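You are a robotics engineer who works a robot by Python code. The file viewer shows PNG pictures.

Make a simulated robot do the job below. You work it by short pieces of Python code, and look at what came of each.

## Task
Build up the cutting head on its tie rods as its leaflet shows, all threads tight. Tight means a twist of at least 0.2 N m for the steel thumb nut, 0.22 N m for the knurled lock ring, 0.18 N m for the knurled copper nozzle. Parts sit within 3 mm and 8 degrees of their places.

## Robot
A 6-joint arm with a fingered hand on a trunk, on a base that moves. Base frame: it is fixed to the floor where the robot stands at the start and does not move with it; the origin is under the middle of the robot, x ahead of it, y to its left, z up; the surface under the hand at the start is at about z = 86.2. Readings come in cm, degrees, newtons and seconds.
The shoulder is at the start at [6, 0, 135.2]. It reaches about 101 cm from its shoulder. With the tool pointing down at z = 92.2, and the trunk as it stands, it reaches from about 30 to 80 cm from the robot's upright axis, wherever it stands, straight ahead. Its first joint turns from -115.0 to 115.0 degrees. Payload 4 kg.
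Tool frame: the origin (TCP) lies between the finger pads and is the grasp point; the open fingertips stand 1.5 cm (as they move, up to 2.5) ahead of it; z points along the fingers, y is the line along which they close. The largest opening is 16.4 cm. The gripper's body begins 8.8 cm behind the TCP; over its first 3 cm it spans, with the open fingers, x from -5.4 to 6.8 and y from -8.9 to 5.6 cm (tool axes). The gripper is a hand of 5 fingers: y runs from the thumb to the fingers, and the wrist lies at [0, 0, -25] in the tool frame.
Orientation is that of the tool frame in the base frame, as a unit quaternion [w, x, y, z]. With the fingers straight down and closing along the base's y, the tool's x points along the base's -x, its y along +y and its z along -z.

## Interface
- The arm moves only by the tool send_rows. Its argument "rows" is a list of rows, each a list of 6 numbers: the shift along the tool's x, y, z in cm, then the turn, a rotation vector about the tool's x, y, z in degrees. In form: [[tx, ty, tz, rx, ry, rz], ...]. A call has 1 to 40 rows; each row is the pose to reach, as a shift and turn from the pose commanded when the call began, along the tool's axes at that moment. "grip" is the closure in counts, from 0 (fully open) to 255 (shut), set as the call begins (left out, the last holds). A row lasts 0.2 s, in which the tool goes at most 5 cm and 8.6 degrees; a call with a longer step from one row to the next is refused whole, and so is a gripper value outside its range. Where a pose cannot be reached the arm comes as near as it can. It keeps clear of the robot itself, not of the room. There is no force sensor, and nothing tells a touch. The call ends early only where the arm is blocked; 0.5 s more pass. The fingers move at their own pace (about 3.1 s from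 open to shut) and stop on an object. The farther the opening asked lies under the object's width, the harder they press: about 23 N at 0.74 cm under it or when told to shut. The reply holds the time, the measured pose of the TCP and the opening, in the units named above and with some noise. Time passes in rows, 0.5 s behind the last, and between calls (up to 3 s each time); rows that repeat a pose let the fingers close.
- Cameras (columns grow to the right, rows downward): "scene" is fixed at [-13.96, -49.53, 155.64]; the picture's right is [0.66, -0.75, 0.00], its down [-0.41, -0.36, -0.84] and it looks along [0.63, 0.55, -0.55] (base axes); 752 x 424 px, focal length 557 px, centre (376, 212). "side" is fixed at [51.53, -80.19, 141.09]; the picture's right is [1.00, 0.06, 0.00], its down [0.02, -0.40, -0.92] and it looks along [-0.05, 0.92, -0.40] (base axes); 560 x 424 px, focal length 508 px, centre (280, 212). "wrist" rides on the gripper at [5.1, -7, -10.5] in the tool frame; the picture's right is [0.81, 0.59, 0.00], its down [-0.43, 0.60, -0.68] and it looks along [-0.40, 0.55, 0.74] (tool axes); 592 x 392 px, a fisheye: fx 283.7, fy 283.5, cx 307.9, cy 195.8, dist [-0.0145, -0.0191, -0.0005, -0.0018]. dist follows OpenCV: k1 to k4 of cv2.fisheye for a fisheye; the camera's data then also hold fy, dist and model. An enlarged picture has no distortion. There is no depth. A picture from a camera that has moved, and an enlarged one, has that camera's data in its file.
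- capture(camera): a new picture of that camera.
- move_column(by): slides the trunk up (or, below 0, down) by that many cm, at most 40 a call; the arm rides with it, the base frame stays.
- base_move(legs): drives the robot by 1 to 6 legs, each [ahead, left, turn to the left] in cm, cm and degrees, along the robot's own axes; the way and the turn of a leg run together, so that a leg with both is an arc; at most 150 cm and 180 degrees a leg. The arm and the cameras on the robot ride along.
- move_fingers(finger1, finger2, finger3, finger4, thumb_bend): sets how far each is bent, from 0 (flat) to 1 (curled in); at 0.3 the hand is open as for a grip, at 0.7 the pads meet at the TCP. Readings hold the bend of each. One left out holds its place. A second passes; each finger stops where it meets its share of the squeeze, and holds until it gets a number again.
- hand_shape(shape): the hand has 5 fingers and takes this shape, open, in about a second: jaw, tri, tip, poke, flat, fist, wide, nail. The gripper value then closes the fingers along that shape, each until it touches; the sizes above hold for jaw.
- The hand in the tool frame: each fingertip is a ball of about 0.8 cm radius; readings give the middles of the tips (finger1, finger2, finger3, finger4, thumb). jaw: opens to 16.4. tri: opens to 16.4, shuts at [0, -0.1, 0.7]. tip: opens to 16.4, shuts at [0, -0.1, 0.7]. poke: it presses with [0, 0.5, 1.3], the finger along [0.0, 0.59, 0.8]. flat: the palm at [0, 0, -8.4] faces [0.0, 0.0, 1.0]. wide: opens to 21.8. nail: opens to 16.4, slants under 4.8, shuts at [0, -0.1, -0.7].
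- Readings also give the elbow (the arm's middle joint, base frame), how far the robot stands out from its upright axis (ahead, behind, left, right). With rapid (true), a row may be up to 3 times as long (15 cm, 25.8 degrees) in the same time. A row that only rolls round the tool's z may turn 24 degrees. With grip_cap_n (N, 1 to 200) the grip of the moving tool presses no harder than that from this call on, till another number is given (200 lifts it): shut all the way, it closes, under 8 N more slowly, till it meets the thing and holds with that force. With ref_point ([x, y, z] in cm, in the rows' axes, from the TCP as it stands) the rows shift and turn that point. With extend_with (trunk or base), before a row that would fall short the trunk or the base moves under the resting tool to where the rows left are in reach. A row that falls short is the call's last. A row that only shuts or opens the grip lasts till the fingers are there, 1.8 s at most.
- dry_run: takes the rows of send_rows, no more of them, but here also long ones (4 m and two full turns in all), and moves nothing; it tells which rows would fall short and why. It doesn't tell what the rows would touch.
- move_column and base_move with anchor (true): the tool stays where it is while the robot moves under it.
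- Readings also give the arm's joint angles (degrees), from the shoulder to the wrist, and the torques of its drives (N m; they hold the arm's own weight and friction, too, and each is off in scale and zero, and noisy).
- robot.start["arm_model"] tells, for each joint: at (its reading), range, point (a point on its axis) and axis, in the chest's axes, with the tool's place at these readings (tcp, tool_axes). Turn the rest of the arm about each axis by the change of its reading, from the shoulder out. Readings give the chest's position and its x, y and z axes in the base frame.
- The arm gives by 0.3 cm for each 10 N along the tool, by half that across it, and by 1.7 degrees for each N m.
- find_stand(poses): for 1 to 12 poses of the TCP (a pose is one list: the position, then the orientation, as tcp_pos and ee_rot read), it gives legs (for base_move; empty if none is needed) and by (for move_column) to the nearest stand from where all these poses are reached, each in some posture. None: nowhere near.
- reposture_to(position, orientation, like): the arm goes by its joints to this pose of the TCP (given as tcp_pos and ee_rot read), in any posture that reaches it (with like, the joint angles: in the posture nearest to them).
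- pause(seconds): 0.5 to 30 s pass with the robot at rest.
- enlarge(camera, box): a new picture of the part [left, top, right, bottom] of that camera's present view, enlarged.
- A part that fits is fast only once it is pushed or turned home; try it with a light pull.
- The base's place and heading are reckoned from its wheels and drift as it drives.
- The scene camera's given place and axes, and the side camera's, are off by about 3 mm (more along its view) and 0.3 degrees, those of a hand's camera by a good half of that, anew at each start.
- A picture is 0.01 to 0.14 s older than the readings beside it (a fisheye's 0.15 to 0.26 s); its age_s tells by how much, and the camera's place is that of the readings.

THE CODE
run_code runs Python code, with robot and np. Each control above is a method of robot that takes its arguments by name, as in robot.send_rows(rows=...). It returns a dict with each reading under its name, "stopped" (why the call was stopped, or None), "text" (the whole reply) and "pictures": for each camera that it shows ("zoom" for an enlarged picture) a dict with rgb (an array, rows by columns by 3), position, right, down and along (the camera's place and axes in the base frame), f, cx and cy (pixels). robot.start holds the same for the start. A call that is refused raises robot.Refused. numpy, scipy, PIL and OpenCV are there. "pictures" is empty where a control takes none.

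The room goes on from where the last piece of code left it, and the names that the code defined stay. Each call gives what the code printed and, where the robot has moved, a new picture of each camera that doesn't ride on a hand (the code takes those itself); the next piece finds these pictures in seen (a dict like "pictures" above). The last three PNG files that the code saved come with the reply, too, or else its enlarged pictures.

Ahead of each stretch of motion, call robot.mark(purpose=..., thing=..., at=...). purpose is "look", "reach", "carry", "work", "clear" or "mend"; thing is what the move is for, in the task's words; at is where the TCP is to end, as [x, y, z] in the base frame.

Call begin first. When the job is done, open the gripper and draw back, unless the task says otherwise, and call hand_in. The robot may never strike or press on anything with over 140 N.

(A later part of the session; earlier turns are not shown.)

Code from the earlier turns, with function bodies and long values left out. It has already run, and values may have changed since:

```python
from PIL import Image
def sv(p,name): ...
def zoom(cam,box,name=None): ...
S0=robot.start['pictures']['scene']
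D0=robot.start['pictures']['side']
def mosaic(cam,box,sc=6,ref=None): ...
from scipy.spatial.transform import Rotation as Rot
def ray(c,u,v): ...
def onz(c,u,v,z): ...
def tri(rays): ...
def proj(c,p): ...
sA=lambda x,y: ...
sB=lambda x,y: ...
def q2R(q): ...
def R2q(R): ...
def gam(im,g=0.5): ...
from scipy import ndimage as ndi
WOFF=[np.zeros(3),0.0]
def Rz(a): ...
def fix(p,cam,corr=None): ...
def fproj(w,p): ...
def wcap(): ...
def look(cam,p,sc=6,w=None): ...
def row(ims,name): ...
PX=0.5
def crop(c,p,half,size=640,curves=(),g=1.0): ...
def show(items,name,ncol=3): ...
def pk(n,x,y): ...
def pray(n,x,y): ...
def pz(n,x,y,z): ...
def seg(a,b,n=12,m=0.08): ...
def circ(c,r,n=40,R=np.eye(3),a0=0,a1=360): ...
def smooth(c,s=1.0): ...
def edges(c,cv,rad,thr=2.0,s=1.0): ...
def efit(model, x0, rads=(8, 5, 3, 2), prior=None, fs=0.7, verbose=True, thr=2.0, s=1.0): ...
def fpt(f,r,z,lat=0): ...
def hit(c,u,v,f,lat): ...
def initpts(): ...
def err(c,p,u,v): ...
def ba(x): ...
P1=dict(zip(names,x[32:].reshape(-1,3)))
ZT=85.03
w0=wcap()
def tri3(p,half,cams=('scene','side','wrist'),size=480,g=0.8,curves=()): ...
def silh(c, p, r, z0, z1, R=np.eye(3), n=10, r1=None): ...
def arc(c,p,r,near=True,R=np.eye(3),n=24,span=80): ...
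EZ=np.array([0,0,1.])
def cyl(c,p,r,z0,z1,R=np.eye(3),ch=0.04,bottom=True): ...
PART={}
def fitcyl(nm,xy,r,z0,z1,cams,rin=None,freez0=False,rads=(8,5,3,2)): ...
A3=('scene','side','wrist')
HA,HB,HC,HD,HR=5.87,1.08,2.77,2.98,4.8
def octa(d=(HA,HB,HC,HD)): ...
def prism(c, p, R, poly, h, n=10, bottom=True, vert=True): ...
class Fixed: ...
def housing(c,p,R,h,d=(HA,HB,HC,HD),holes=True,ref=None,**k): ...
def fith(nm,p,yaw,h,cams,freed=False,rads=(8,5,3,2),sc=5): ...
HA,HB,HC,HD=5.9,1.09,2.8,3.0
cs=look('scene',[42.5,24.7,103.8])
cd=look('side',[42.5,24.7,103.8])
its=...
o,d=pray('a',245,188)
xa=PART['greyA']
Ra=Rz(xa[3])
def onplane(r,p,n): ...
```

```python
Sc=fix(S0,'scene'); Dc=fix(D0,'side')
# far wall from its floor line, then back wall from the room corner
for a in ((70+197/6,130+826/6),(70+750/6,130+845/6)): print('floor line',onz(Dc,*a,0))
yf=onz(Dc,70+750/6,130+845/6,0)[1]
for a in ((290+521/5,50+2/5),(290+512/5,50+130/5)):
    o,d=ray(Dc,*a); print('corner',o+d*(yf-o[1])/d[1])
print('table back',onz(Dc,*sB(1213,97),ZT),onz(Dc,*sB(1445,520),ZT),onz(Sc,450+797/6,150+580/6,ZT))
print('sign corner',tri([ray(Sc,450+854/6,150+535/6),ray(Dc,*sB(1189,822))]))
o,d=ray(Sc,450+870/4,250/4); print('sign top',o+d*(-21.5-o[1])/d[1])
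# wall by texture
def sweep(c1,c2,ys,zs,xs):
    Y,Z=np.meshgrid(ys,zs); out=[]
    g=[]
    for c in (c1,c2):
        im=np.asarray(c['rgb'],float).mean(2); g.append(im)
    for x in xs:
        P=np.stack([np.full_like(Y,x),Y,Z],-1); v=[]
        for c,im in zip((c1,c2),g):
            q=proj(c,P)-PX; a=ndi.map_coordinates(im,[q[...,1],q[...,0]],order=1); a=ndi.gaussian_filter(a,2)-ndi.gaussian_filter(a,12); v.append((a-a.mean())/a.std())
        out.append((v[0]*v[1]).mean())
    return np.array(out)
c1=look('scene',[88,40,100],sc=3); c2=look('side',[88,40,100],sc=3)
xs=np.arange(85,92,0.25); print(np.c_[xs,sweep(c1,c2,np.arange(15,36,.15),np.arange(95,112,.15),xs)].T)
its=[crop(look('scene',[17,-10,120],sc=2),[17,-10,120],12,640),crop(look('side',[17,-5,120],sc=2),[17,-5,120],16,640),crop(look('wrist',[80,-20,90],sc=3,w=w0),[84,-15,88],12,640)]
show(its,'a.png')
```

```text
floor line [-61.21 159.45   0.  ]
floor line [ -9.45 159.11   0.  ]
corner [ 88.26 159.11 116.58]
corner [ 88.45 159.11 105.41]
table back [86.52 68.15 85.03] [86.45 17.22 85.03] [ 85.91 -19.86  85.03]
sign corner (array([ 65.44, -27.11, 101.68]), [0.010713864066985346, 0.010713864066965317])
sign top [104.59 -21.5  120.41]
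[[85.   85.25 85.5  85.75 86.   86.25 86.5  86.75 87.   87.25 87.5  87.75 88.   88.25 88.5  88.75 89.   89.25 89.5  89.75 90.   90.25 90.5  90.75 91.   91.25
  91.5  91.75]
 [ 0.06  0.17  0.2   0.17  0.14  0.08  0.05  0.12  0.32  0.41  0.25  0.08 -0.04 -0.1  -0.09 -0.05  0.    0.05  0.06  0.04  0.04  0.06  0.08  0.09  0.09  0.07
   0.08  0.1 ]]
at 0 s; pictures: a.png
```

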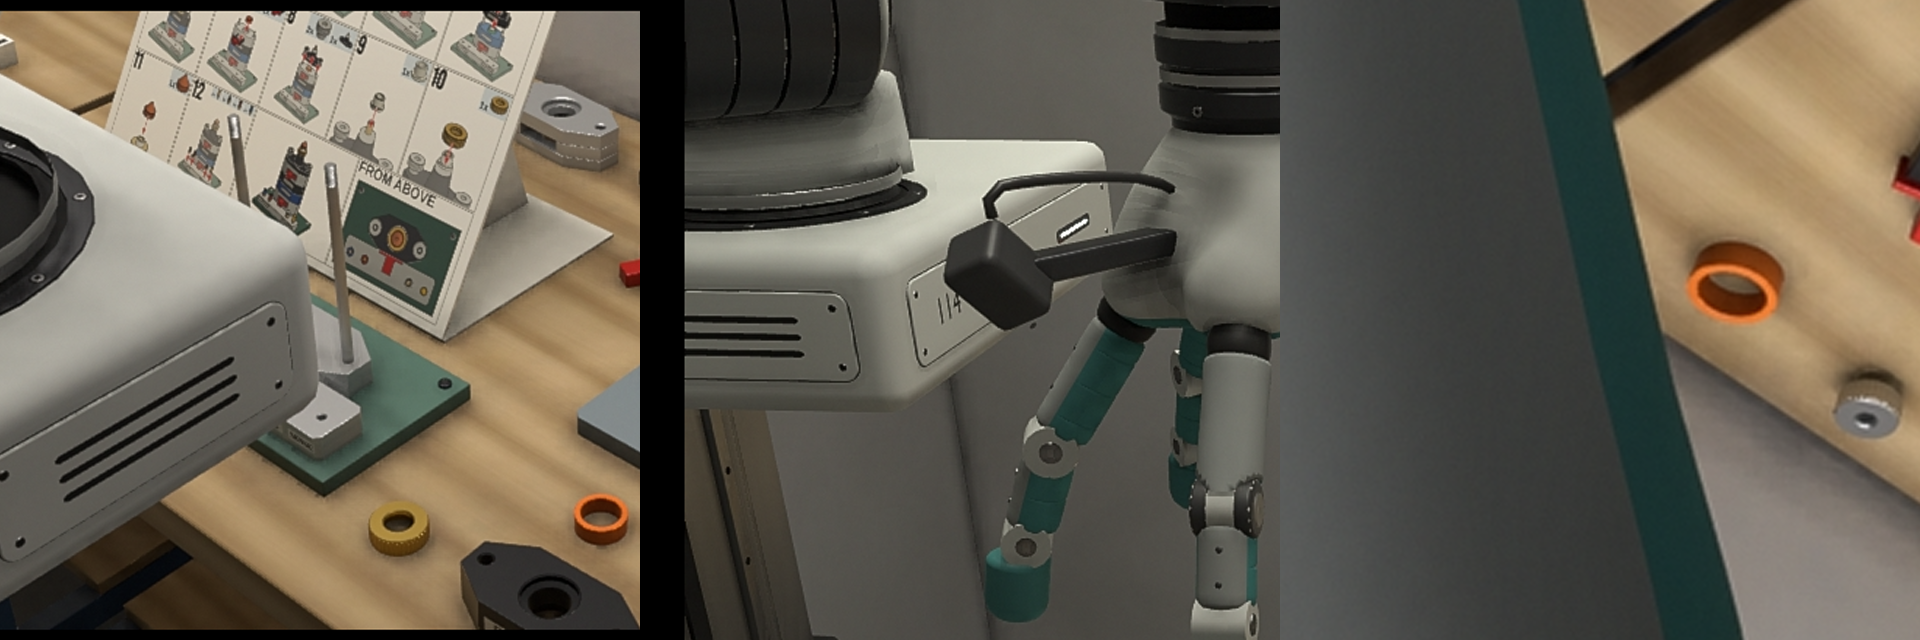

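```python
print('chest screws',tri([pray('a',271,322),pray('a',833,308)]),tri([pray('a',278,384),pray('a',843,368)]))
print('chest corner',tri([pray('a',297,238),pray('a',890,262)]))
AM=robot.start['arm_model']
JA=np.array(AM['axis'],float); JP=np.array(AM['point'],float); J0=np.array(AM['at']); JR=np.array(AM['range'])
STATE={'chest':np.array([0.03,-0.06,135.24]),'chestR':np.eye(3),'q':np.array(robot.start['joint angles'])}
def fk(q,chest=None,chestR=None):
    chest=STATE['chest'] if chest is None else np.asarray(chest,float); cR=STATE['chestR'] if chestR is None else chestR
    R=np.eye(3); t=np.zeros(3); pts=[]
    for i in range(7):
        pts.append(R@JP[i]+t)
        if i==2: continue
        Ri=Rot.from_rotvec(JA[i]/np.linalg.norm(JA[i])*np.radians(q[i]-J0[i])).as_matrix()
        t=t+R@(JP[i]-Ri@JP[i]); R=R@Ri
    return cR@(R@np.array(AM['tcp'])+t)+chest,cR@R@np.array(AM['tool_axes']).T,np.array(pts)@cR.T+chest
IDX=[0,1,3,4,5,6]
def ik(p,R,q0=None,chest=None):
    q=np.array(STATE['q'] if q0 is None else q0,float)
    for it in range(60):
        pp,RR,pts=fk(q,chest); e=np.r_[p-pp,Rot.from_matrix(R@RR.T).as_rotvec()*30]
        if np.linalg.norm(e)<1e-3: break
        J=np.zeros((6,6))
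        for k,i in enumerate(IDX):
            q2=q.copy(); q2[i]+=0.01; p2,R2,_=fk(q2,chest); J[:,k]=np.r_[p2-pp,Rot.from_matrix(R2@RR.T).as_rotvec()*30]/0.01
        dq=J.T@np.linalg.solve(J@J.T+1e-4*np.eye(6),e); m=abs(dq).max(); q[IDX]+=dq*min(1,15/m)
    return q,np.linalg.norm(e)
R0=np.diag([-1.,1,-1])
def ori(psi,lean=0,az=0):
    # psi: turn about the upright from the start; lean: the wrist leans by that much toward world azimuth az
    a=np.radians(az); return Rot.from_rotvec(np.radians(lean)*np.array([-np.sin(a),np.cos(a),0])).as_matrix()@Rz(psi)@R0
FA=np.radians([-18,54,126,198,270])
def finger(rho,z=0.7,tilt=None):
    tilt=np.radians(8*(rho-3)/6 if tilt is None else tilt); tip=np.array([rho,z]); d=tip-2.48*np.array([np.sin(tilt),np.cos(tilt)]); b=np.array([4.6,-9.0])
    v=d-b; L=min(np.linalg.norm(v),8.35); a=np.arccos((25+L*L-3.4**2)/(10*L))+np.arctan2(v[0],v[1]); return [b,b+5*np.array([np.sin(a),np.cos(a)]),d,tip]
WIDE=('w',)
def handpts(rhos):
    S=[]
    for k,(a,r) in enumerate(zip(FA,rhos)):
        ch=finger(11.7,-1.2,25) if r=='w' else (r if isinstance(r,list) else finger(r))
        for j,rad in enumerate((1.15,1.0,0.95)):
            for t in np.linspace(0,1,6):
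                q=np.array(ch[j])*(1-t)+np.array(ch[j+1])*t; S.append([q[0]*np.cos(a),q[0]*np.sin(a),q[1],rad if not(j==2 and t>0.7) else 0.8,k])
    for x in np.linspace(-5.4,5.4,10):
        for y in np.linspace(-5.6,5.6,10):
            for z in (-8.5,-10,-11.8,-13.5):
                if z==-8.5 or abs(x)>5.3 or abs(y)>5.5: S.append([x,y,z,0,5])
    S+=[[5.3,-7.3,-10.9,1.9,6],[3.5,-4.8,-11.5,1,6]]+[[0,0,z,3.8,7] for z in (-15,-17)]+[[0,0,z,4.5,7] for z in (-20,-23)]+[[0,0,-25,5.8,7]]
    return np.array(S)
def sbox(P,c,h,R=np.eye(3)):
    q=abs((P-c)@R)-h; return np.linalg.norm(np.maximum(q,0),axis=-1)+np.minimum(q.max(-1),0)
def scyl(P,xy,r,z0,z1):
    q=np.stack([np.hypot(P[:,0]-xy[0],P[:,1]-xy[1])-r,abs(P[:,2]-(z0+z1)/2)-(z1-z0)/2],-1); return np.linalg.norm(np.maximum(q,0),axis=-1)+np.minimum(q.max(-1),0)
def soct(P,xy,yaw,z0,z1):
    q=abs((P-[xy[0],xy[1],0])@Rz(yaw)); d=np.maximum(np.maximum(q[:,0]-HC,q[:,1]-HA),(q[:,0]-HC)*0.861+(q[:,1]-HD)*0.508)
    q=np.stack([d,abs(P[:,2]-(z0+z1)/2)-(z1-z0)/2],-1); return np.linalg.norm(np.maximum(q,0),axis=-1)+np.minimum(q.max(-1),0)
SC=np.array([42.575,24.675]); SY=-0.45; ZB=88.35; ZR=103.86
def rodxy(s): return SC+Rz(SY)[:2,1]*HR*s
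Ry=lambda a:Rot.from_euler('y',a,degrees=True).as_matrix()
ENV={'table':lambda P:sbox(P,np.array([57.5,24,80]),np.array([29.5,150,5.04])),'wall':lambda P:86.95+0.009*P[:,1]-P[:,0],
 'leaflet':lambda P:sbox(P,np.array([58.8,41,98.2]),np.array([0.3,21.7,15.2]),Ry(29.5)),'prop':lambda P:sbox(P,np.array([63,41,95]),np.array([7,14,10]))*0+np.maximum(sbox(P,np.array([62,41,96]),np.array([8,14,11])),(51.3-P[:,0])*0.875+(P[:,2]-85)*0.485),
 'foot':lambda P:sbox(P,np.array([61,41,85]),np.array([10,21.7,0.3])),'sign':lambda P:sbox(P,np.array([76,-60,120]),np.array([0.5,33,22]),Ry(29.5)),
 'rod1':lambda P:scyl(P,rodxy(-1),0.37,ZB,ZR),'rod2':lambda P:scyl(P,rodxy(1),0.37,ZB,ZR),'plate':lambda P:sbox(P,np.array([41.35,24.6,85.7]),np.array([6.8,11,0.65])),
 'manifold':lambda P:sbox(P,np.array([37.7,24.7,87.35]),np.array([2.15,9.6,1.0])),'stack':lambda P:soct(P,SC,SY,86,ZB),
 'holder':lambda P:sbox(P,np.array([54.8,-4.3,85.8]),np.array([5.0,9.6,0.85])),'tray':lambda P:sbox(P,np.array([40.5,54,86.3]),np.array([6.7,6,1.5]))}
def addc(n,xy,r,z1,z0=85): ENV[n]=lambda P:scyl(P,xy,r,z0,z1)
def addh(n): x=PART[n].copy(); ENV[n]=lambda P:soct(P,x[:2],x[3],85,x[2])
for n in ('focus','greyA','greyB','blue','cap'): addh(n)
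for n,xy,r,z in (('neck',(79.83,17.23),1.8,91.7),('orange1',(44.08,-1.39),1.7,86.3),('green',(44.15,-12.39),1.7,86.45),('nut1',(36.48,-16.48),1.3,87),('lock',(35.25,7.55),1.9,86.3),('nut2',(81.6,-4.2),1.3,87),('gold',(80.4,5.1),1.7,86.45),('orange2',(80.6,-11.8),1.7,86.3),
   ('nozzle',(52.28,-11.2),1.3,88.7),('yellow',(57.28,-11.25),.7,89),('bluef',(57.32,-6.4),.8,88.7),('blackf',(57.36,-1.6),.8,88.7),('redf',(57.4,3.2),.8,88.7),('sleeve',(43.7,42.6),1.2,87)): addc(n,xy,r,z)
ENV['drawer1']=lambda P:sbox(P,np.array([69.2,12.8,85.7]),np.array([3.8,2.4,0.7]),Rz(-30.5))
ENV['drawer2']=lambda P:sbox(P,np.array([68.9,-10.5,85.7]),np.array([3.8,2.4,0.7]),Rz(212))
LBL=['f1','f2','f3','f4','thumb','palm','cam','wrist','forearm']
def clear(poses,rhos,skip=(),chest=None,q0=None,top=6,arm=True):
    H=handpts(rhos); best={}; q=STATE['q'] if q0 is None else q0; Q=[]; emax=0
    for i,(p,R) in enumerate(poses):
        P=H[:,:3]@R.T+p; rad=H[:,3]; lab=H[:,4].astype(int)
        if arm:
            q,e=ik(p,R,q,chest); Q.append(q); emax=max(emax,e); pts=fk(q,chest)[2]
            F=seg(pts[4],pts[5],8,0); P=np.vstack([P,F]); rad=np.r_[rad,[5.5]*8]; lab=np.r_[lab,[8]*8]
        for n,f in ENV.items():
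            if n in skip: continue
            d=f(P)-rad; j=d.argmin()
            if n not in best or d[j]<best[n][0]: best[n]=(round(float(d[j]),2),LBL[lab[j]],i)
    print(' clear:',sorted([(v[0],k,v[1],v[2]) for k,v in best.items()])[:top])
    if arm: Q=np.array(Q); print(' q end',Q[-1].round(0),'min',Q.min(0).round(0),'max',Q.max(0).round(0),'ik err %.2f'%emax); return Q[-1]
def tdir(phi): a=np.radians(phi); return np.array([np.cos(a),np.sin(a),0])
def hgrasp(top,yaw,h,off=2.5,lean=13,zc=1.95):
    # finger3 on the back, the wrist leaning to the front (local -x); the housing's axis is off cm from the hand's axis
    R=ori(-54+yaw,lean,180+yaw); c=np.array([top[0],top[1],top[2]-h+zc+0.07]); return c-R@(tdir(126)*off+[0,0,0.7]),R
xg=PART['greyB']; G=hgrasp([xg[0],xg[1],ZT+3.55],xg[3],3.55)
print(G[0]); q=clear([G],[2.4,8.4,7.8,8.4,2.4],top=9)
Pl=hgrasp([SC[0],SC[1],ZB+3.55],SY,3.55); print(Pl[0])
q=clear([(Pl[0]+[0,0,dz],Pl[1]) for dz in np.arange(17,-0.1,-1)],[1.5,7.05,6.2,7.05,1.5],q0=q,top=6)
```

```text
chest screws (array([ 13.91, -11.18, 122.19]), [0.01551349435341759, 0.015513494353432928]) (array([ 13.88, -11.17, 119.37]), [0.03695565972169738, 0.036955659721671245])
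chest corner (array([ 16.36,  -9.99, 124.05]), [0.054051299111216825, 0.05405129911122739])
[69.51  2.78 87.17]
 clear: [(0.21, 'table', 'f1', 0), (0.73, 'greyB', 'f1', 0), (1.56, 'holder', 'f4', 0), (1.64, 'drawer2', 'f3', 0), (1.95, 'gold', 'f2', 0), (2.6, 'drawer1', 'f1', 0), (3.12, 'blackf', 'f4', 0), (4.44, 'redf', 'f4', 0), (4.77, 'nut2', 'f2', 0)]
 q end [ -8.  75.   0.  67. -21.  40.  68.] min [ -8.  75.   0.  67. -21.  40.  68.] max [ -8.  75.   0.  67. -21.  40.  68.] ik err 0.00
[39.98 24.7  90.49]
 clear: [(0.38, 'manifold', 'f1', 17), (0.56, 'rod1', 'f4', 17), (0.56, 'rod2', 'f2', 17), (0.64, 'stack', 'thumb', 17), (2.38, 'plate', 'f1', 17), (3.69, 'table', 'f1', 17)]
 q end [ -41.   51.    0.  124. -115.    9.  120.] min [ -41.   22.    0.  124. -115.    9.   32.] max [-41.  51.   0. 133. -29.  18. 120.] ik err 0.00
at 0 s; pictures: none, as the robot has not moved
```

```python
def qs(poses,chest,q0=[0,50,0,100,0,40,0]):
    out=[];q=np.array(q0,float)
    for p,R in poses:
        a=-np.degrees(np.arctan2(p[1]-chest[1],p[0]-chest[0]-6)); 
        q,e=ik(np.array(p,float),R,[a,45,0,100,0,40,0] if not out else q,chest); out.append(np.r_[q,e])
    return np.array(out)
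for cz in (135.2,125,120,115):
  for bxy in ((0,0),):
    ch=np.array([bxy[0],bxy[1],cz]); print('chest',ch)
    print(qs([(Pl[0]+[0,0,dz],Pl[1]) for dz in (17,8,0)],ch).round(0))
    print(qs([([41.5,24.7,z],ori(-54.5,23,180)) for z in (108,100,93.3)],ch).round(0))
    print(qs([G],ch).round(0),qs([([44,-1.4,87],ori(-54.5,23,180))],ch).round(0))
```

```text
chest [  0.    0.  135.2]
[[ -41.   22.    0.  133.  -29.   18.   32.    0.]
 [ -41.   37.    0.  129.  -65.    9.   69.    0.]
 [ -41.   51.    0.  124. -115.    9.  120.    0.]]
[[ -44.   21.    0.  136.  -70.   17.   75.    0.]
 [ -44.   35.    0.  133. -108.   16.  114.    0.]
 [ -44.   47.    0.  128. -128.   20.  135.    0.]]
[[ -8.  75.   0.  67. -21.  40.  67.   0.]] [[  3.  58.   0. 132.  -2. -34. -36.   0.]]
chest [  0   0 125]
[[-41.   7.   0. 132. -16.  33.  18.   0.]
 [-41.  20.   0. 133. -26.  20.  30.   0.]
 [-41.  33.   0. 130. -52.  11.  56.   0.]]
[[-44.   5.   0. 135. -36.  27.  39.   0.]
 [-44.  17.   0. 136. -60.  18.  65.   0.]
 [-44.  29.   0. 134. -92.  16.  98.   0.]]
[[ -8.  61.   0.  76. -19.  44.  65.   0.]] [[  3.  38.   0. 142.  -3. -23. -36.   0.]]
chest [  0   0 120]
[[-41.   1.   0. 130. -13.  40.  15.   0.]
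 [-41.  12.   0. 133. -19.  27.  22.   0.]
 [-41.  25.   0. 132. -33.  16.  37.   0.]]
[[-44.  -1.   0. 133. -29.  34.  30.   0.]
 [-44.  10.   0. 136. -43.  23.  47.   0.]
 [-44.  20.   0. 136. -67.  17.  72.   0.]]
[[ -8.  56.   0.  78. -18.  47.  64.   0.]] [[  3.  27.   0. 146.  -4. -16. -34.   0.]]
chest [  0   0 115]
[[-41.  -4.   0. 127. -12.  48.  12.   0.]
 [-41.   6.   0. 131. -15.  34.  17.   0.]
 [-41.  17.   0. 133. -23.  22.  26.   0.]]
[[-44.  -6.   0. 130. -24.  41.  24.   0.]
 [-44.   3.   0. 135. -33.  30.  35.   0.]
 [-44.  12.   0. 136. -48.  21.  52.   0.]]
[[ -8.  50.   0.  80. -17.  51.  62.   0.]] [[  3.  16.   0. 148.  -9.  -7. -29.   0.]]
at 0 s; pictures: none, as the robot has not moved
```

```python
def V2R(v): return Rz(v[3])@Rot.from_rotvec(np.radians([-v[5],v[4],0])).as_matrix()@R0
def R2V(p,R,psi_near=0):
    M=R@R0.T; z=M.T@EZ   # upright seen from the leaned frame
    ax=np.cross(z,EZ); s=np.linalg.norm(ax); ang=np.arctan2(s,z[2]); rv=ax/s*ang if s>1e-9 else np.zeros(3)
    Y=M@Rot.from_rotvec(rv).as_matrix().T; psi=np.degrees(np.arctan2(Y[1,0],Y[0,0])); psi+=360*round((psi_near-psi)/360)
    return np.r_[p,psi,np.degrees(rv[1]),-np.degrees(rv[0])]
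def V2P(v): return np.array(v[:3],float),V2R(v)
LOG=[]
def note(r,quiet=False):
    STATE['r']=r; W=Rz(WOFF[1])
    STATE['q']=np.array(r['joint angles'],float); STATE['chest']=W@np.array(r['chest position'])+WOFF[0]; STATE['chestR']=W@np.array(r['chest axes']).T
    STATE['meas']=R2V(W@np.array(r['tcp_pos'])+WOFF[0],W@q2R(r['ee_rot']),STATE['cmd'][3]); LOG.append((STATE['cmd'].copy(),STATE['meas'].copy(),{k:v for k,v in r.items() if k not in('pictures','text')}))
    if not quiet:
        print('t',r['clock'],'stopped',r['stopped'],'| meas',STATE['meas'],'off',STATE['meas']-STATE['cmd'],'| w',r['grip_width'],'bend',r['bend'])
        print('   q',r['joint angles'],'tq',r['joint torques'])
    return r
def tips(): f=np.array(STATE['r']['fingertips']); return np.c_[np.hypot(f[:,0],f[:,1]),np.degrees(np.arctan2(f[:,1],f[:,0])),f[:,2]].T
def plan(wps,v=4.6,w=7.8,acc=1.2,start=None,vend=0):
    # wps: pose vectors, or (pose, blend radius, speed limit in cm a row for the stretch up to it)
    P=[np.array(STATE['cmd'] if start is None else start,float)]; B=[0]; S=[v]
    for x in wps:
        if isinstance(x,tuple): P.append(np.array(x[0],float)); B.append(x[1]); S.append(x[2] if len(x)>2 else v)
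        else: P.append(np.array(x,float)); B.append(0); S.append(v)
    def dist(a,b): d=b-a; return max(np.linalg.norm(d[:3]),np.linalg.norm(d[3:])*v/w)
    D=[P[0]]; VL=[S[1]]
    def line(a,b,sp):
        n=max(2,int(dist(a,b)/0.03))
        for t in np.linspace(0,1,n+1)[1:]: D.append(a*(1-t)+b*t); VL.append(sp)
    cur=P[0]
    for i in range(1,len(P)):
        if i<len(P)-1 and B[i]>0:
            l0,l1=dist(P[i-1],P[i]),dist(P[i],P[i+1]); b0=B[i] if np.isscalar(B[i]) else B[i]
            a=P[i]+(P[i-1]-P[i])*min(b0/max(l0,1e-6),0.5 if (i>1 and B[i-1]>0) else 0.95); c=P[i]+(P[i+1]-P[i])*min(b0/max(l1,1e-6),0.5 if (i+1<len(P)-1 and B[i+1]>0) else 0.95)
            line(cur,a,S[i]); n=max(4,int((dist(a,P[i])+dist(P[i],c))/0.03))
            for t in np.linspace(0,1,n+1)[1:]: D.append((1-t)**2*a+2*t*(1-t)*P[i]+t*t*c); VL.append(max(S[i],S[i+1]))
            cur=c
        else:
            line(cur,P[i],S[i]); cur=P[i]
            if i<len(P)-1:
                u0=(P[i]-P[i-1])[:3]; u1=(P[i+1]-P[i])[:3]
                if u0@u1<0.8*np.linalg.norm(u0)*np.linalg.norm(u1): VL[-1]=min(VL[-1],0.3)
    D=np.array(D); VL=np.array(VL,float); ds=np.array([dist(a,b) for a,b in zip(D[:-1],D[1:])])+1e-9
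    VL[0]=0.05; VL[-1]=0.05+vend
    for i in range(1,len(D)): VL[i]=min(VL[i],np.sqrt(VL[i-1]**2+2*acc*ds[i-1]))
    for i in range(len(D)-2,-1,-1): VL[i]=min(VL[i],np.sqrt(VL[i+1]**2+2*acc*ds[i]))
    T=np.r_[0,np.cumsum(ds/((VL[1:]+VL[:-1])/2))]; n=max(1,int(np.ceil(T[-1]-0.05)))
    tt=np.linspace(0,T[-1],n+1)[1:]
    return np.stack([np.interp(tt,T,D[:,k]) for k in range(6)],1)
def torows(path):
    p0,Rc=V2P(STATE['cmd']); return [np.round(np.r_[Rc.T@(x[:3]-p0),np.degrees(Rot.from_matrix(Rc.T@V2R(x)).as_rotvec())],4).tolist() for x in path]
def run(path,quiet=False,**kw):
    path=np.array(path)
    for i in range(0,len(path),40):
        part=path[i:i+40]; r=robot.send_rows(rows=torows(part),**kw); STATE['cmd']=part[-1].copy(); note(r,quiet and not r['stopped'])
        if r['stopped']: print(r['text']); break
    return r
def check(path,rhos,skip=(),step=1,**k):
    print(' rows',len(path),'|',robot.dry_run(rows=torows(path[np.unique(np.linspace(0,len(path)-1,min(40,len(path))).astype(int))]))['text'].split('\nfingertips')[0])
    return clear([V2P(x) for x in path[::step]]+[V2P(path[-1])],rhos,skip,**k)
def cmdpose():
    # the commanded pose, from dry runs (no motion): dithered fingertip places
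    f=np.array(STATE['r']['fingertips']); rng=np.random.default_rng(1); A=[];Bq=[]
    for i in range(8):
        d=rng.uniform(-40,40,3); r=robot.dry_run(rows=[list(d)+[0,0,0]]); F=np.array(r['fingertips at the last pose, as now bent (base frame)']); A.append(d+f.mean(0)); Bq.append(F.mean(0))
    A=np.array(A);Bq=np.array(Bq); R=Rot.align_vectors(Bq-Bq.mean(0),A-A.mean(0))[0].as_matrix(); W=Rz(WOFF[1])
    return R2V(W@(Bq.mean(0)-R@A.mean(0))+WOFF[0],W@R,STATE['cmd'][3])
def mark(purpose,thing,at):
    p=Rz(WOFF[1]).T@(np.array(at[:3],float)-WOFF[0]); robot.mark(purpose=purpose,thing=thing,at=[round(float(a),1) for a in p])
STATE['cmd']=np.array([39.05,-30.28,118.78,0,0,0.]); STATE['r']=robot.start
print(cmdpose())
GV=R2V(*G,-134); print(GV)
UP=np.array([0,0,1,0,0,0.])
mark('reach','first grey housing',GV)
r=robot.move_column(by=-13); STATE['cmd'][2]-=13; note(r); print(r['text'])
STATE['cmd']=cmdpose(); print(STATE['cmd'])
path=plan([(GV+UP*14+[-6,-4,0,12,0,0],8),GV+UP*8.5])
check(path,[9]*5)
```

```text
[ 39.03 -30.3  118.84  -0.     0.02   0.02]
[  69.51    2.78   87.17 -133.81   -7.64  -10.52]
t 2.1 stopped None | meas [ 39.1  -30.19 105.82   0.     0.11  -0.  ] off [ 0.05  0.09  0.04  0.    0.11 -0.  ] | w 16.39 bend [0.3, 0.3, 0.3, 0.3, 0.3]
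   q [42.5, 14.3, 0.0, 118.4, 0.0, 47.4, -132.5] tq [-0.27, -15.44, 0.17, -4.78, 0.09, -0.07, -0.03]
clock: 2.1
tcp_pos: [39.1, -30.19, 105.82]
ee_rot: [-0.001, 0.0, 1.0, 0.0]
grip_width: 16.39
shape: jaw
bend: [0.3, 0.3, 0.3, 0.3, 0.3]
fingertips: [[8.5, -2.78, 0.66], [5.34, 7.32, 0.69], [-5.31, 7.35, 0.71], [-8.57, -2.8, 0.67], [-0.07, -8.97, 0.7]]
joint angles: [42.5, 14.3, 0.0, 118.4, 0.0, 47.4, -132.5]
joint torques: [-0.27, -15.44, 0.17, -4.78, 0.09, -0.07, -0.03]
elbow: [15.18, -8.38, 155.49]
trunk travel left (down, up): [-75.0, 24.0]
robot x, y, heading: [-0.26, -0.05, -0.3]
stands out: [48.8, 30.8, 30.8, 40.2]
chest position: [0.12, 0.03, 122.22]
chest axes: [[1.0, 0.0, -0.0007], [0.0, 1.0, 0.0002], [0.0007, -0.0002, 1.0]]
[ 39.03 -30.3  105.84  -0.     0.02   0.02]
 rows 22 | every row is in reach
 clear: [(4.91, 'leaflet', 'cam', 20), (6.23, 'drawer1', 'f1', 22), (6.71, 'greyB', 'f2', 21), (6.8, 'neck', 'f1', 22), (6.92, 'blackf', 'f4', 22), (6.92, 'redf', 'thumb', 19)]
 q end [ -8.  49.   0.  80. -17.  52.  62.] min [  -8.   14.    0.   80.  -17.   36. -131.] max [ 42.  49.   0. 119.   4.  52.  62.] ik err 0.00
at 2 s; pictures: scene, side
```

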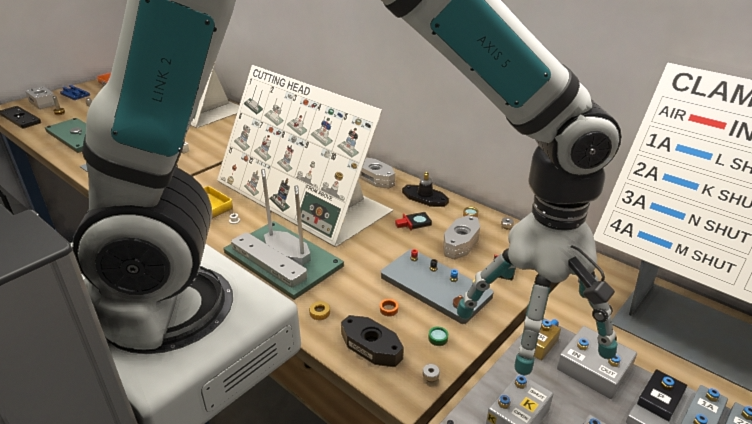

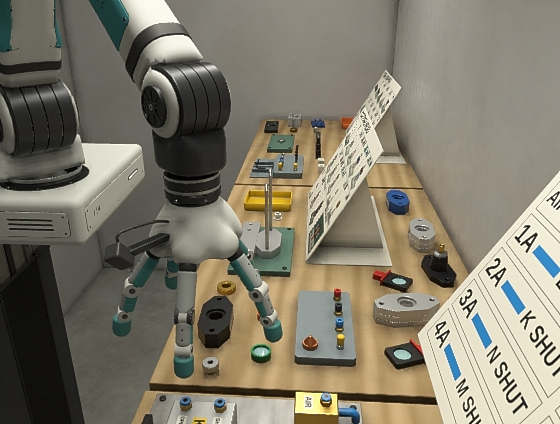

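```python
w0=wcap()
cs=[look(k,[42.57,24.7,z],sc=5) for k in ('scene','side') for z in (88.5,101)]
def rodcurves(c,xy,z0,z1,r=0.37): return silh(c,np.r_[xy,0],r,z0,z1,n=14)
def mbase(x):
    out=[]
    R=Rz(x[2])
    for c in cs[0::2]:
        out+=[(c,cv) for cv in prism(c,np.r_[x[:2],x[3]],R,octa(),2.0,bottom=False,vert=False)]
        for k,yy in enumerate((-8,-4.8,4.8,8)): out.append((c,circ(np.r_[x[:2],x[3]]+R@[x[5],yy*x[6],0],0.5 if k else 0.42,16)))
    for c in cs:
        for s in (-1,1):
            xy=x[:2]+R[:2,1]*HR*s
            out+=[(c,cv) for cv in rodcurves(c,xy,*( (89,94) if c in [] or any(c is k for k in cs[0::2]) else (97,102.2)),r=x[4])]
    return out
xb=efit(mbase,[SC[0],SC[1],SY,ZB,0.37,-5.2,1.0],rads=(5,3,2)); print(xb.round(3).tolist())
its=[crop(c,[41,24.7,88.5] if i%2==0 else [42.57,24.7,101],9 if i%2==0 else 6,640,curves=[cv for cc,cv in mbase(xb) if cc is c]) for i,c in enumerate(cs)]
its+=[crop(look(k,[43.7,42.6,86]),[43.7,42.6,86],2.2,640) for k in ('scene','side')]
show(its,'a.png')
its=fitcyl('gold',(80.2,5.15),1.69,ZT,86.44,('scene','wrist'),1.4,rads=(10,6,4,2))+fitcyl('orange2',(80.5,-11.7),1.69,ZT,86.28,('scene','wrist'),1.3,rads=(10,6,4,2))+fitcyl('nut2',(81.5,-4.2),1.31,85.9,86.97,('scene',),0.5)
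show(its,'b.png',ncol=6)
```

```text
fit: n 445 of 512 med 0.43 in1px 0.86
[42.572, 24.67, -0.45, 88.328, 0.389, -5.146, 0.992]
  fit: n 123 of 216 med 0.62 in1px 0.72
gold [80.24  4.86  1.46 85.03 86.4   1.46]
numpy/_core/fromnumeric.py:3860: RuntimeWarning: Mean of empty slice.
  return _methods._mean(a, axis=axis, dtype=dtype,
numpy/_core/_methods.py:144: RuntimeWarning: invalid value encountered in scalar divide
  ret = ret.dtype.type(ret / rcount)
  fit: n 0 of 216 med nan in1px nan
orange2 [ 80.71 -11.41   1.69  85.03  86.28   1.3 ]
  fit: n 105 of 108 med 0.26 in1px 0.97
nut2 [81.52 -4.11  1.33 85.9  86.89  0.41]
at 2 s; pictures: a.png, b.png
```

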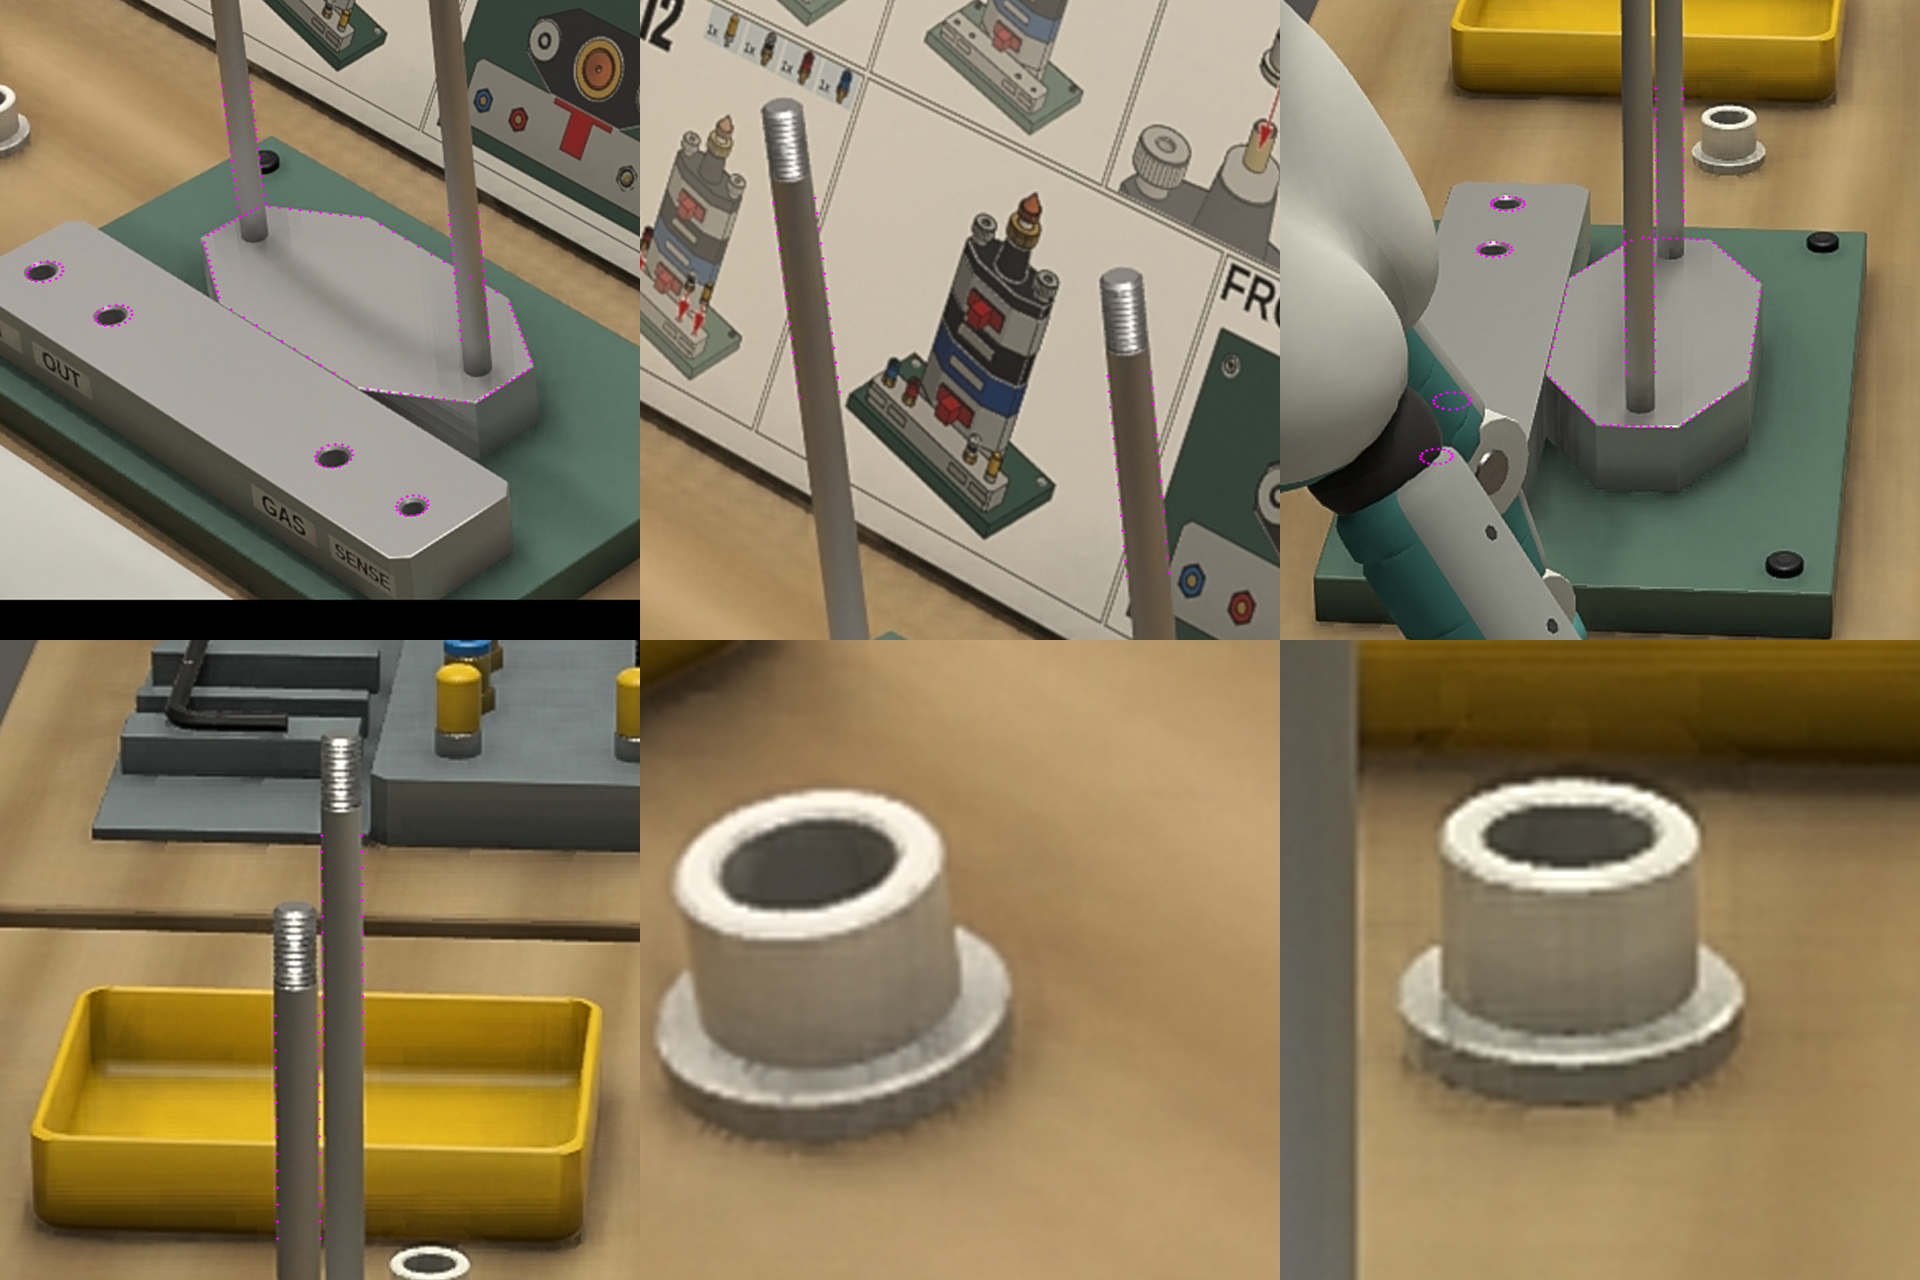

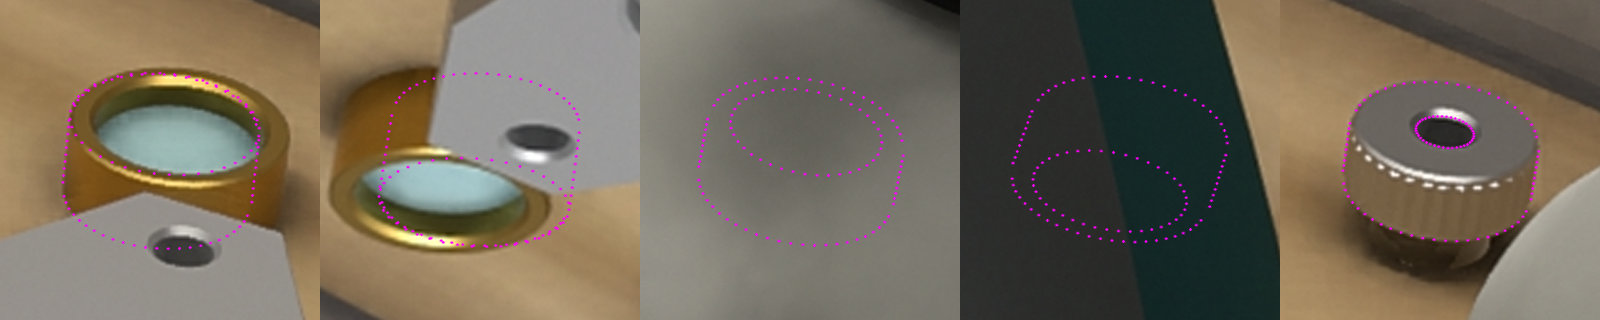

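```python
print('sleeve top',tri([pray('a',810,864),pray('a',1570,835)]))
SC=np.array([42.572,24.67]); SY=-0.45; ZB=88.34
r=run(path)
bend=lambda rho:0.3+(9-rho)/20.5
def fingers(rhos=None,b=None,quiet=False):
    b=b if b is not None else [None if x is None else bend(x) for x in rhos]
    kw={k:round(float(x),4) for k,x in zip(('finger1','finger2','finger3','finger4','thumb_bend'),b) if x is not None}
    r=robot.move_fingers(**kw); note(r,quiet); print(tips()); return r
fingers([2.5,8.4,7.8,8.4,2.5])
print(STATE['r']['stands out'])
w0=wcap(); Image.fromarray(w0['rgb']).resize((1184,784),Image.BICUBIC).save('a.png')
p=STATE['meas'][:3]+[0,0,4]
show([crop(look(k,p,sc=3),p,11,800) for k in ('scene','side')],'b.png')
```

```text
sleeve top (array([43.42, 43.82, 86.4 ]), [0.0029664237094961317, 0.002966423709485932])
t 7.0 stopped None | meas [  69.61    2.91   95.57 -133.53   -7.43  -10.31] off [ 0.1   0.13 -0.1   0.28  0.21  0.21] | w 16.39 bend [0.3, 0.3, 0.3, 0.3, 0.3]
   q [-7.6, 48.6, 0.0, 80.4, -16.4, 51.4, 61.5] tq [0.03, -24.96, 0.02, -5.64, -0.24, 0.11, 0.04]
t 9.0 stopped None | meas [  69.68    2.93   95.78 -133.63   -7.72  -10.44] off [ 0.17  0.15  0.11  0.18 -0.08  0.08] | w 1.69 bend [0.6, 0.32, 0.35, 0.32, 0.61]
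   q [-7.5, 48.5, 0.0, 80.4, -16.4, 51.6, 61.5] tq [-0.03, -25.66, 0.14, -5.07, -0.24, -0.03, -0.02]
[[   2.76    8.64    8.05    8.64    2.68]
 [ -19.95   53.99  126.16 -161.92  -90.64]
 [   0.74    0.76    0.53    0.74    0.59]]
[79.2, 30.8, 30.8, 30.8]
at 9 s; pictures: scene, side, a.png, b.png
```

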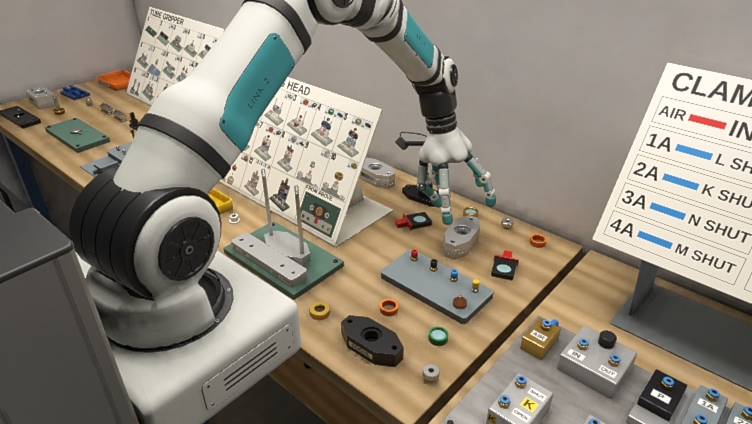

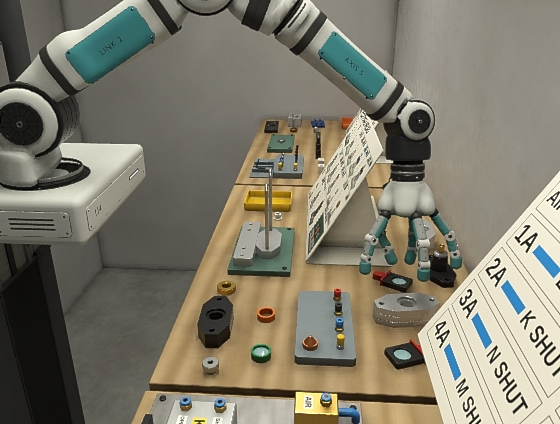

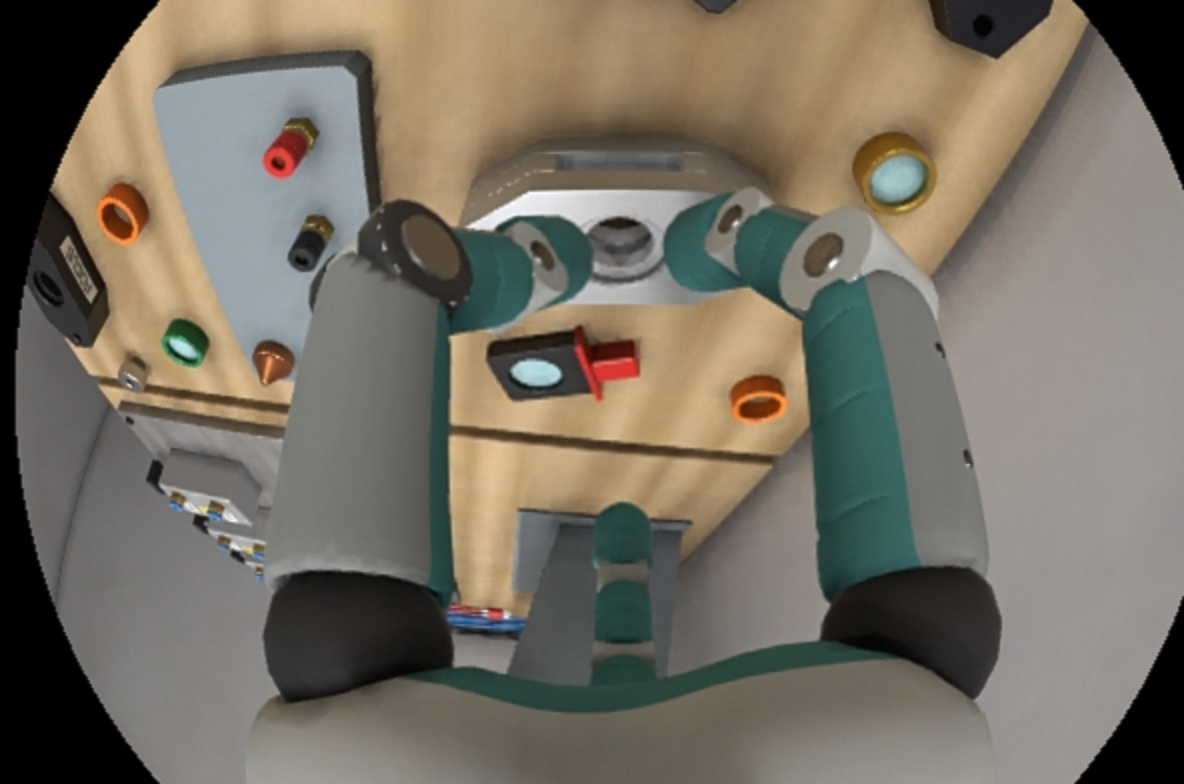

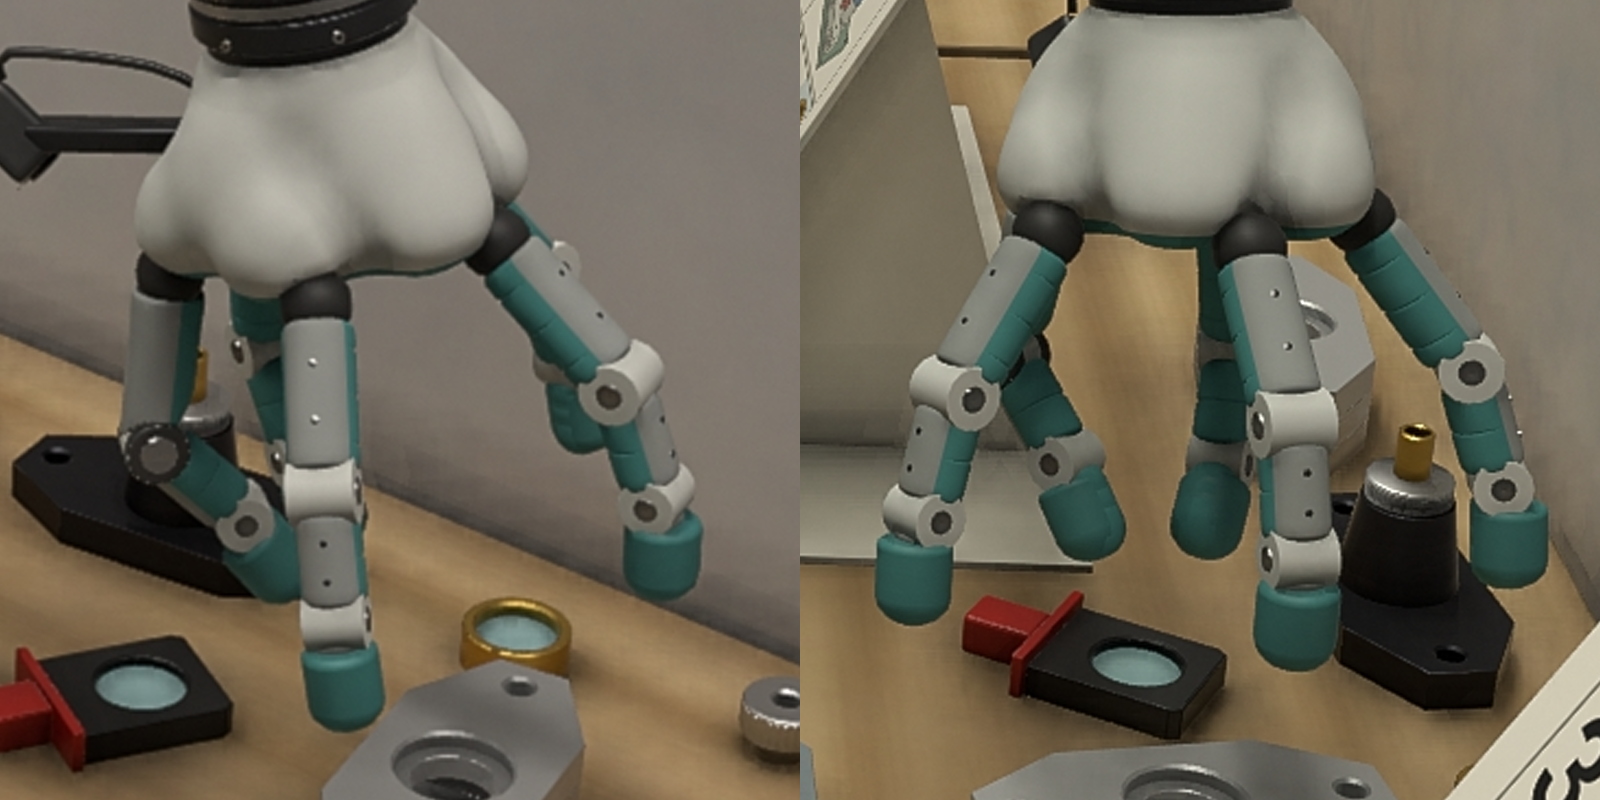

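```python
def toolhit(c,u,v,k,lat):
    p0,R=V2P(STATE['meas']); a=FA[k]; n=R@np.array([-np.sin(a),np.cos(a),0]); q=R.T@(onplane(ray(c,u,v),p0+n*lat,n)-p0); return np.array([q[0]*np.cos(a)+q[1]*np.sin(a),q[2]])
for nm,xy,k,lat in (('th knuckle',(157,453),4,-1.12),('th pin2',(247,526),4,-0.93),('f3 knuckle',(609,397),2,1.07),('f3 pin2',(646,511),2,0.93)): print(nm,toolhit(*pk('b',*xy),k,lat))
its=[]
xg=PART['greyB']
cw=look('wrist',[xg[0],xg[1],87],sc=2.6,w=w0)
m=lambda x:[(cw,cv) for cv in housing(cw,x[:3],Rz(x[3]),3.55,holes=False)]
x=efit(m,[xg[0],xg[1],ZT+3.55,xg[3]],rads=(8,5,3,2),prior=lambda x:np.array([(x[2]-ZT-3.55)/0.01])); print(x,xg[:4])
its.append(crop(cw,[xg[0],xg[1],87],7,640,curves=[cv for c,cv in m(x)]))
show(its,'a.png')
its=fitcyl('gold',(80.6,4.8),1.69,ZT,86.44,('scene','wrist'),1.4,rads=(12,8,4,2))+fitcyl('orange2',(80.6,-12),1.69,ZT,86.28,('scene','wrist'),1.3,rads=(12,8,4,2))
for n in ('red f','black f'): its+=fitcyl(n,P1[n],0.66,87.5,88.72,('scene','side','wrist'),0.3,rads=(12,8,4,2))
show(its,'b.png',ncol=5)
```

```text
th knuckle [ 6.15 -4.13]
th pin2 [ 4.03 -1.3 ]
f3 knuckle [ 7.54 -4.88]
f3 pin2 [ 8.14 -1.49]
  fit: n 79 of 150 med 0.56 in1px 0.76
[ 69.87  -0.08  88.59 -80.12] [ 69.97   0.23  88.59 -79.81]
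  fit: n 119 of 216 med 0.28 in1px 0.84
gold [80.46  4.71  1.68 85.03 86.34  1.4 ]
  fit: n 136 of 216 med 0.70 in1px 0.70
orange2 [ 80.6  -12.22   1.56  85.04  86.23   1.45]
  fit: n 255 of 324 med 0.32 in1px 0.91
red f [57.42  3.21  0.67 87.49 88.67  0.29]
  fit: n 271 of 324 med 0.34 in1px 0.87
black f [57.38 -1.6   0.68 87.5  88.68  0.29]
at 9 s; pictures: a.png, b.png
```

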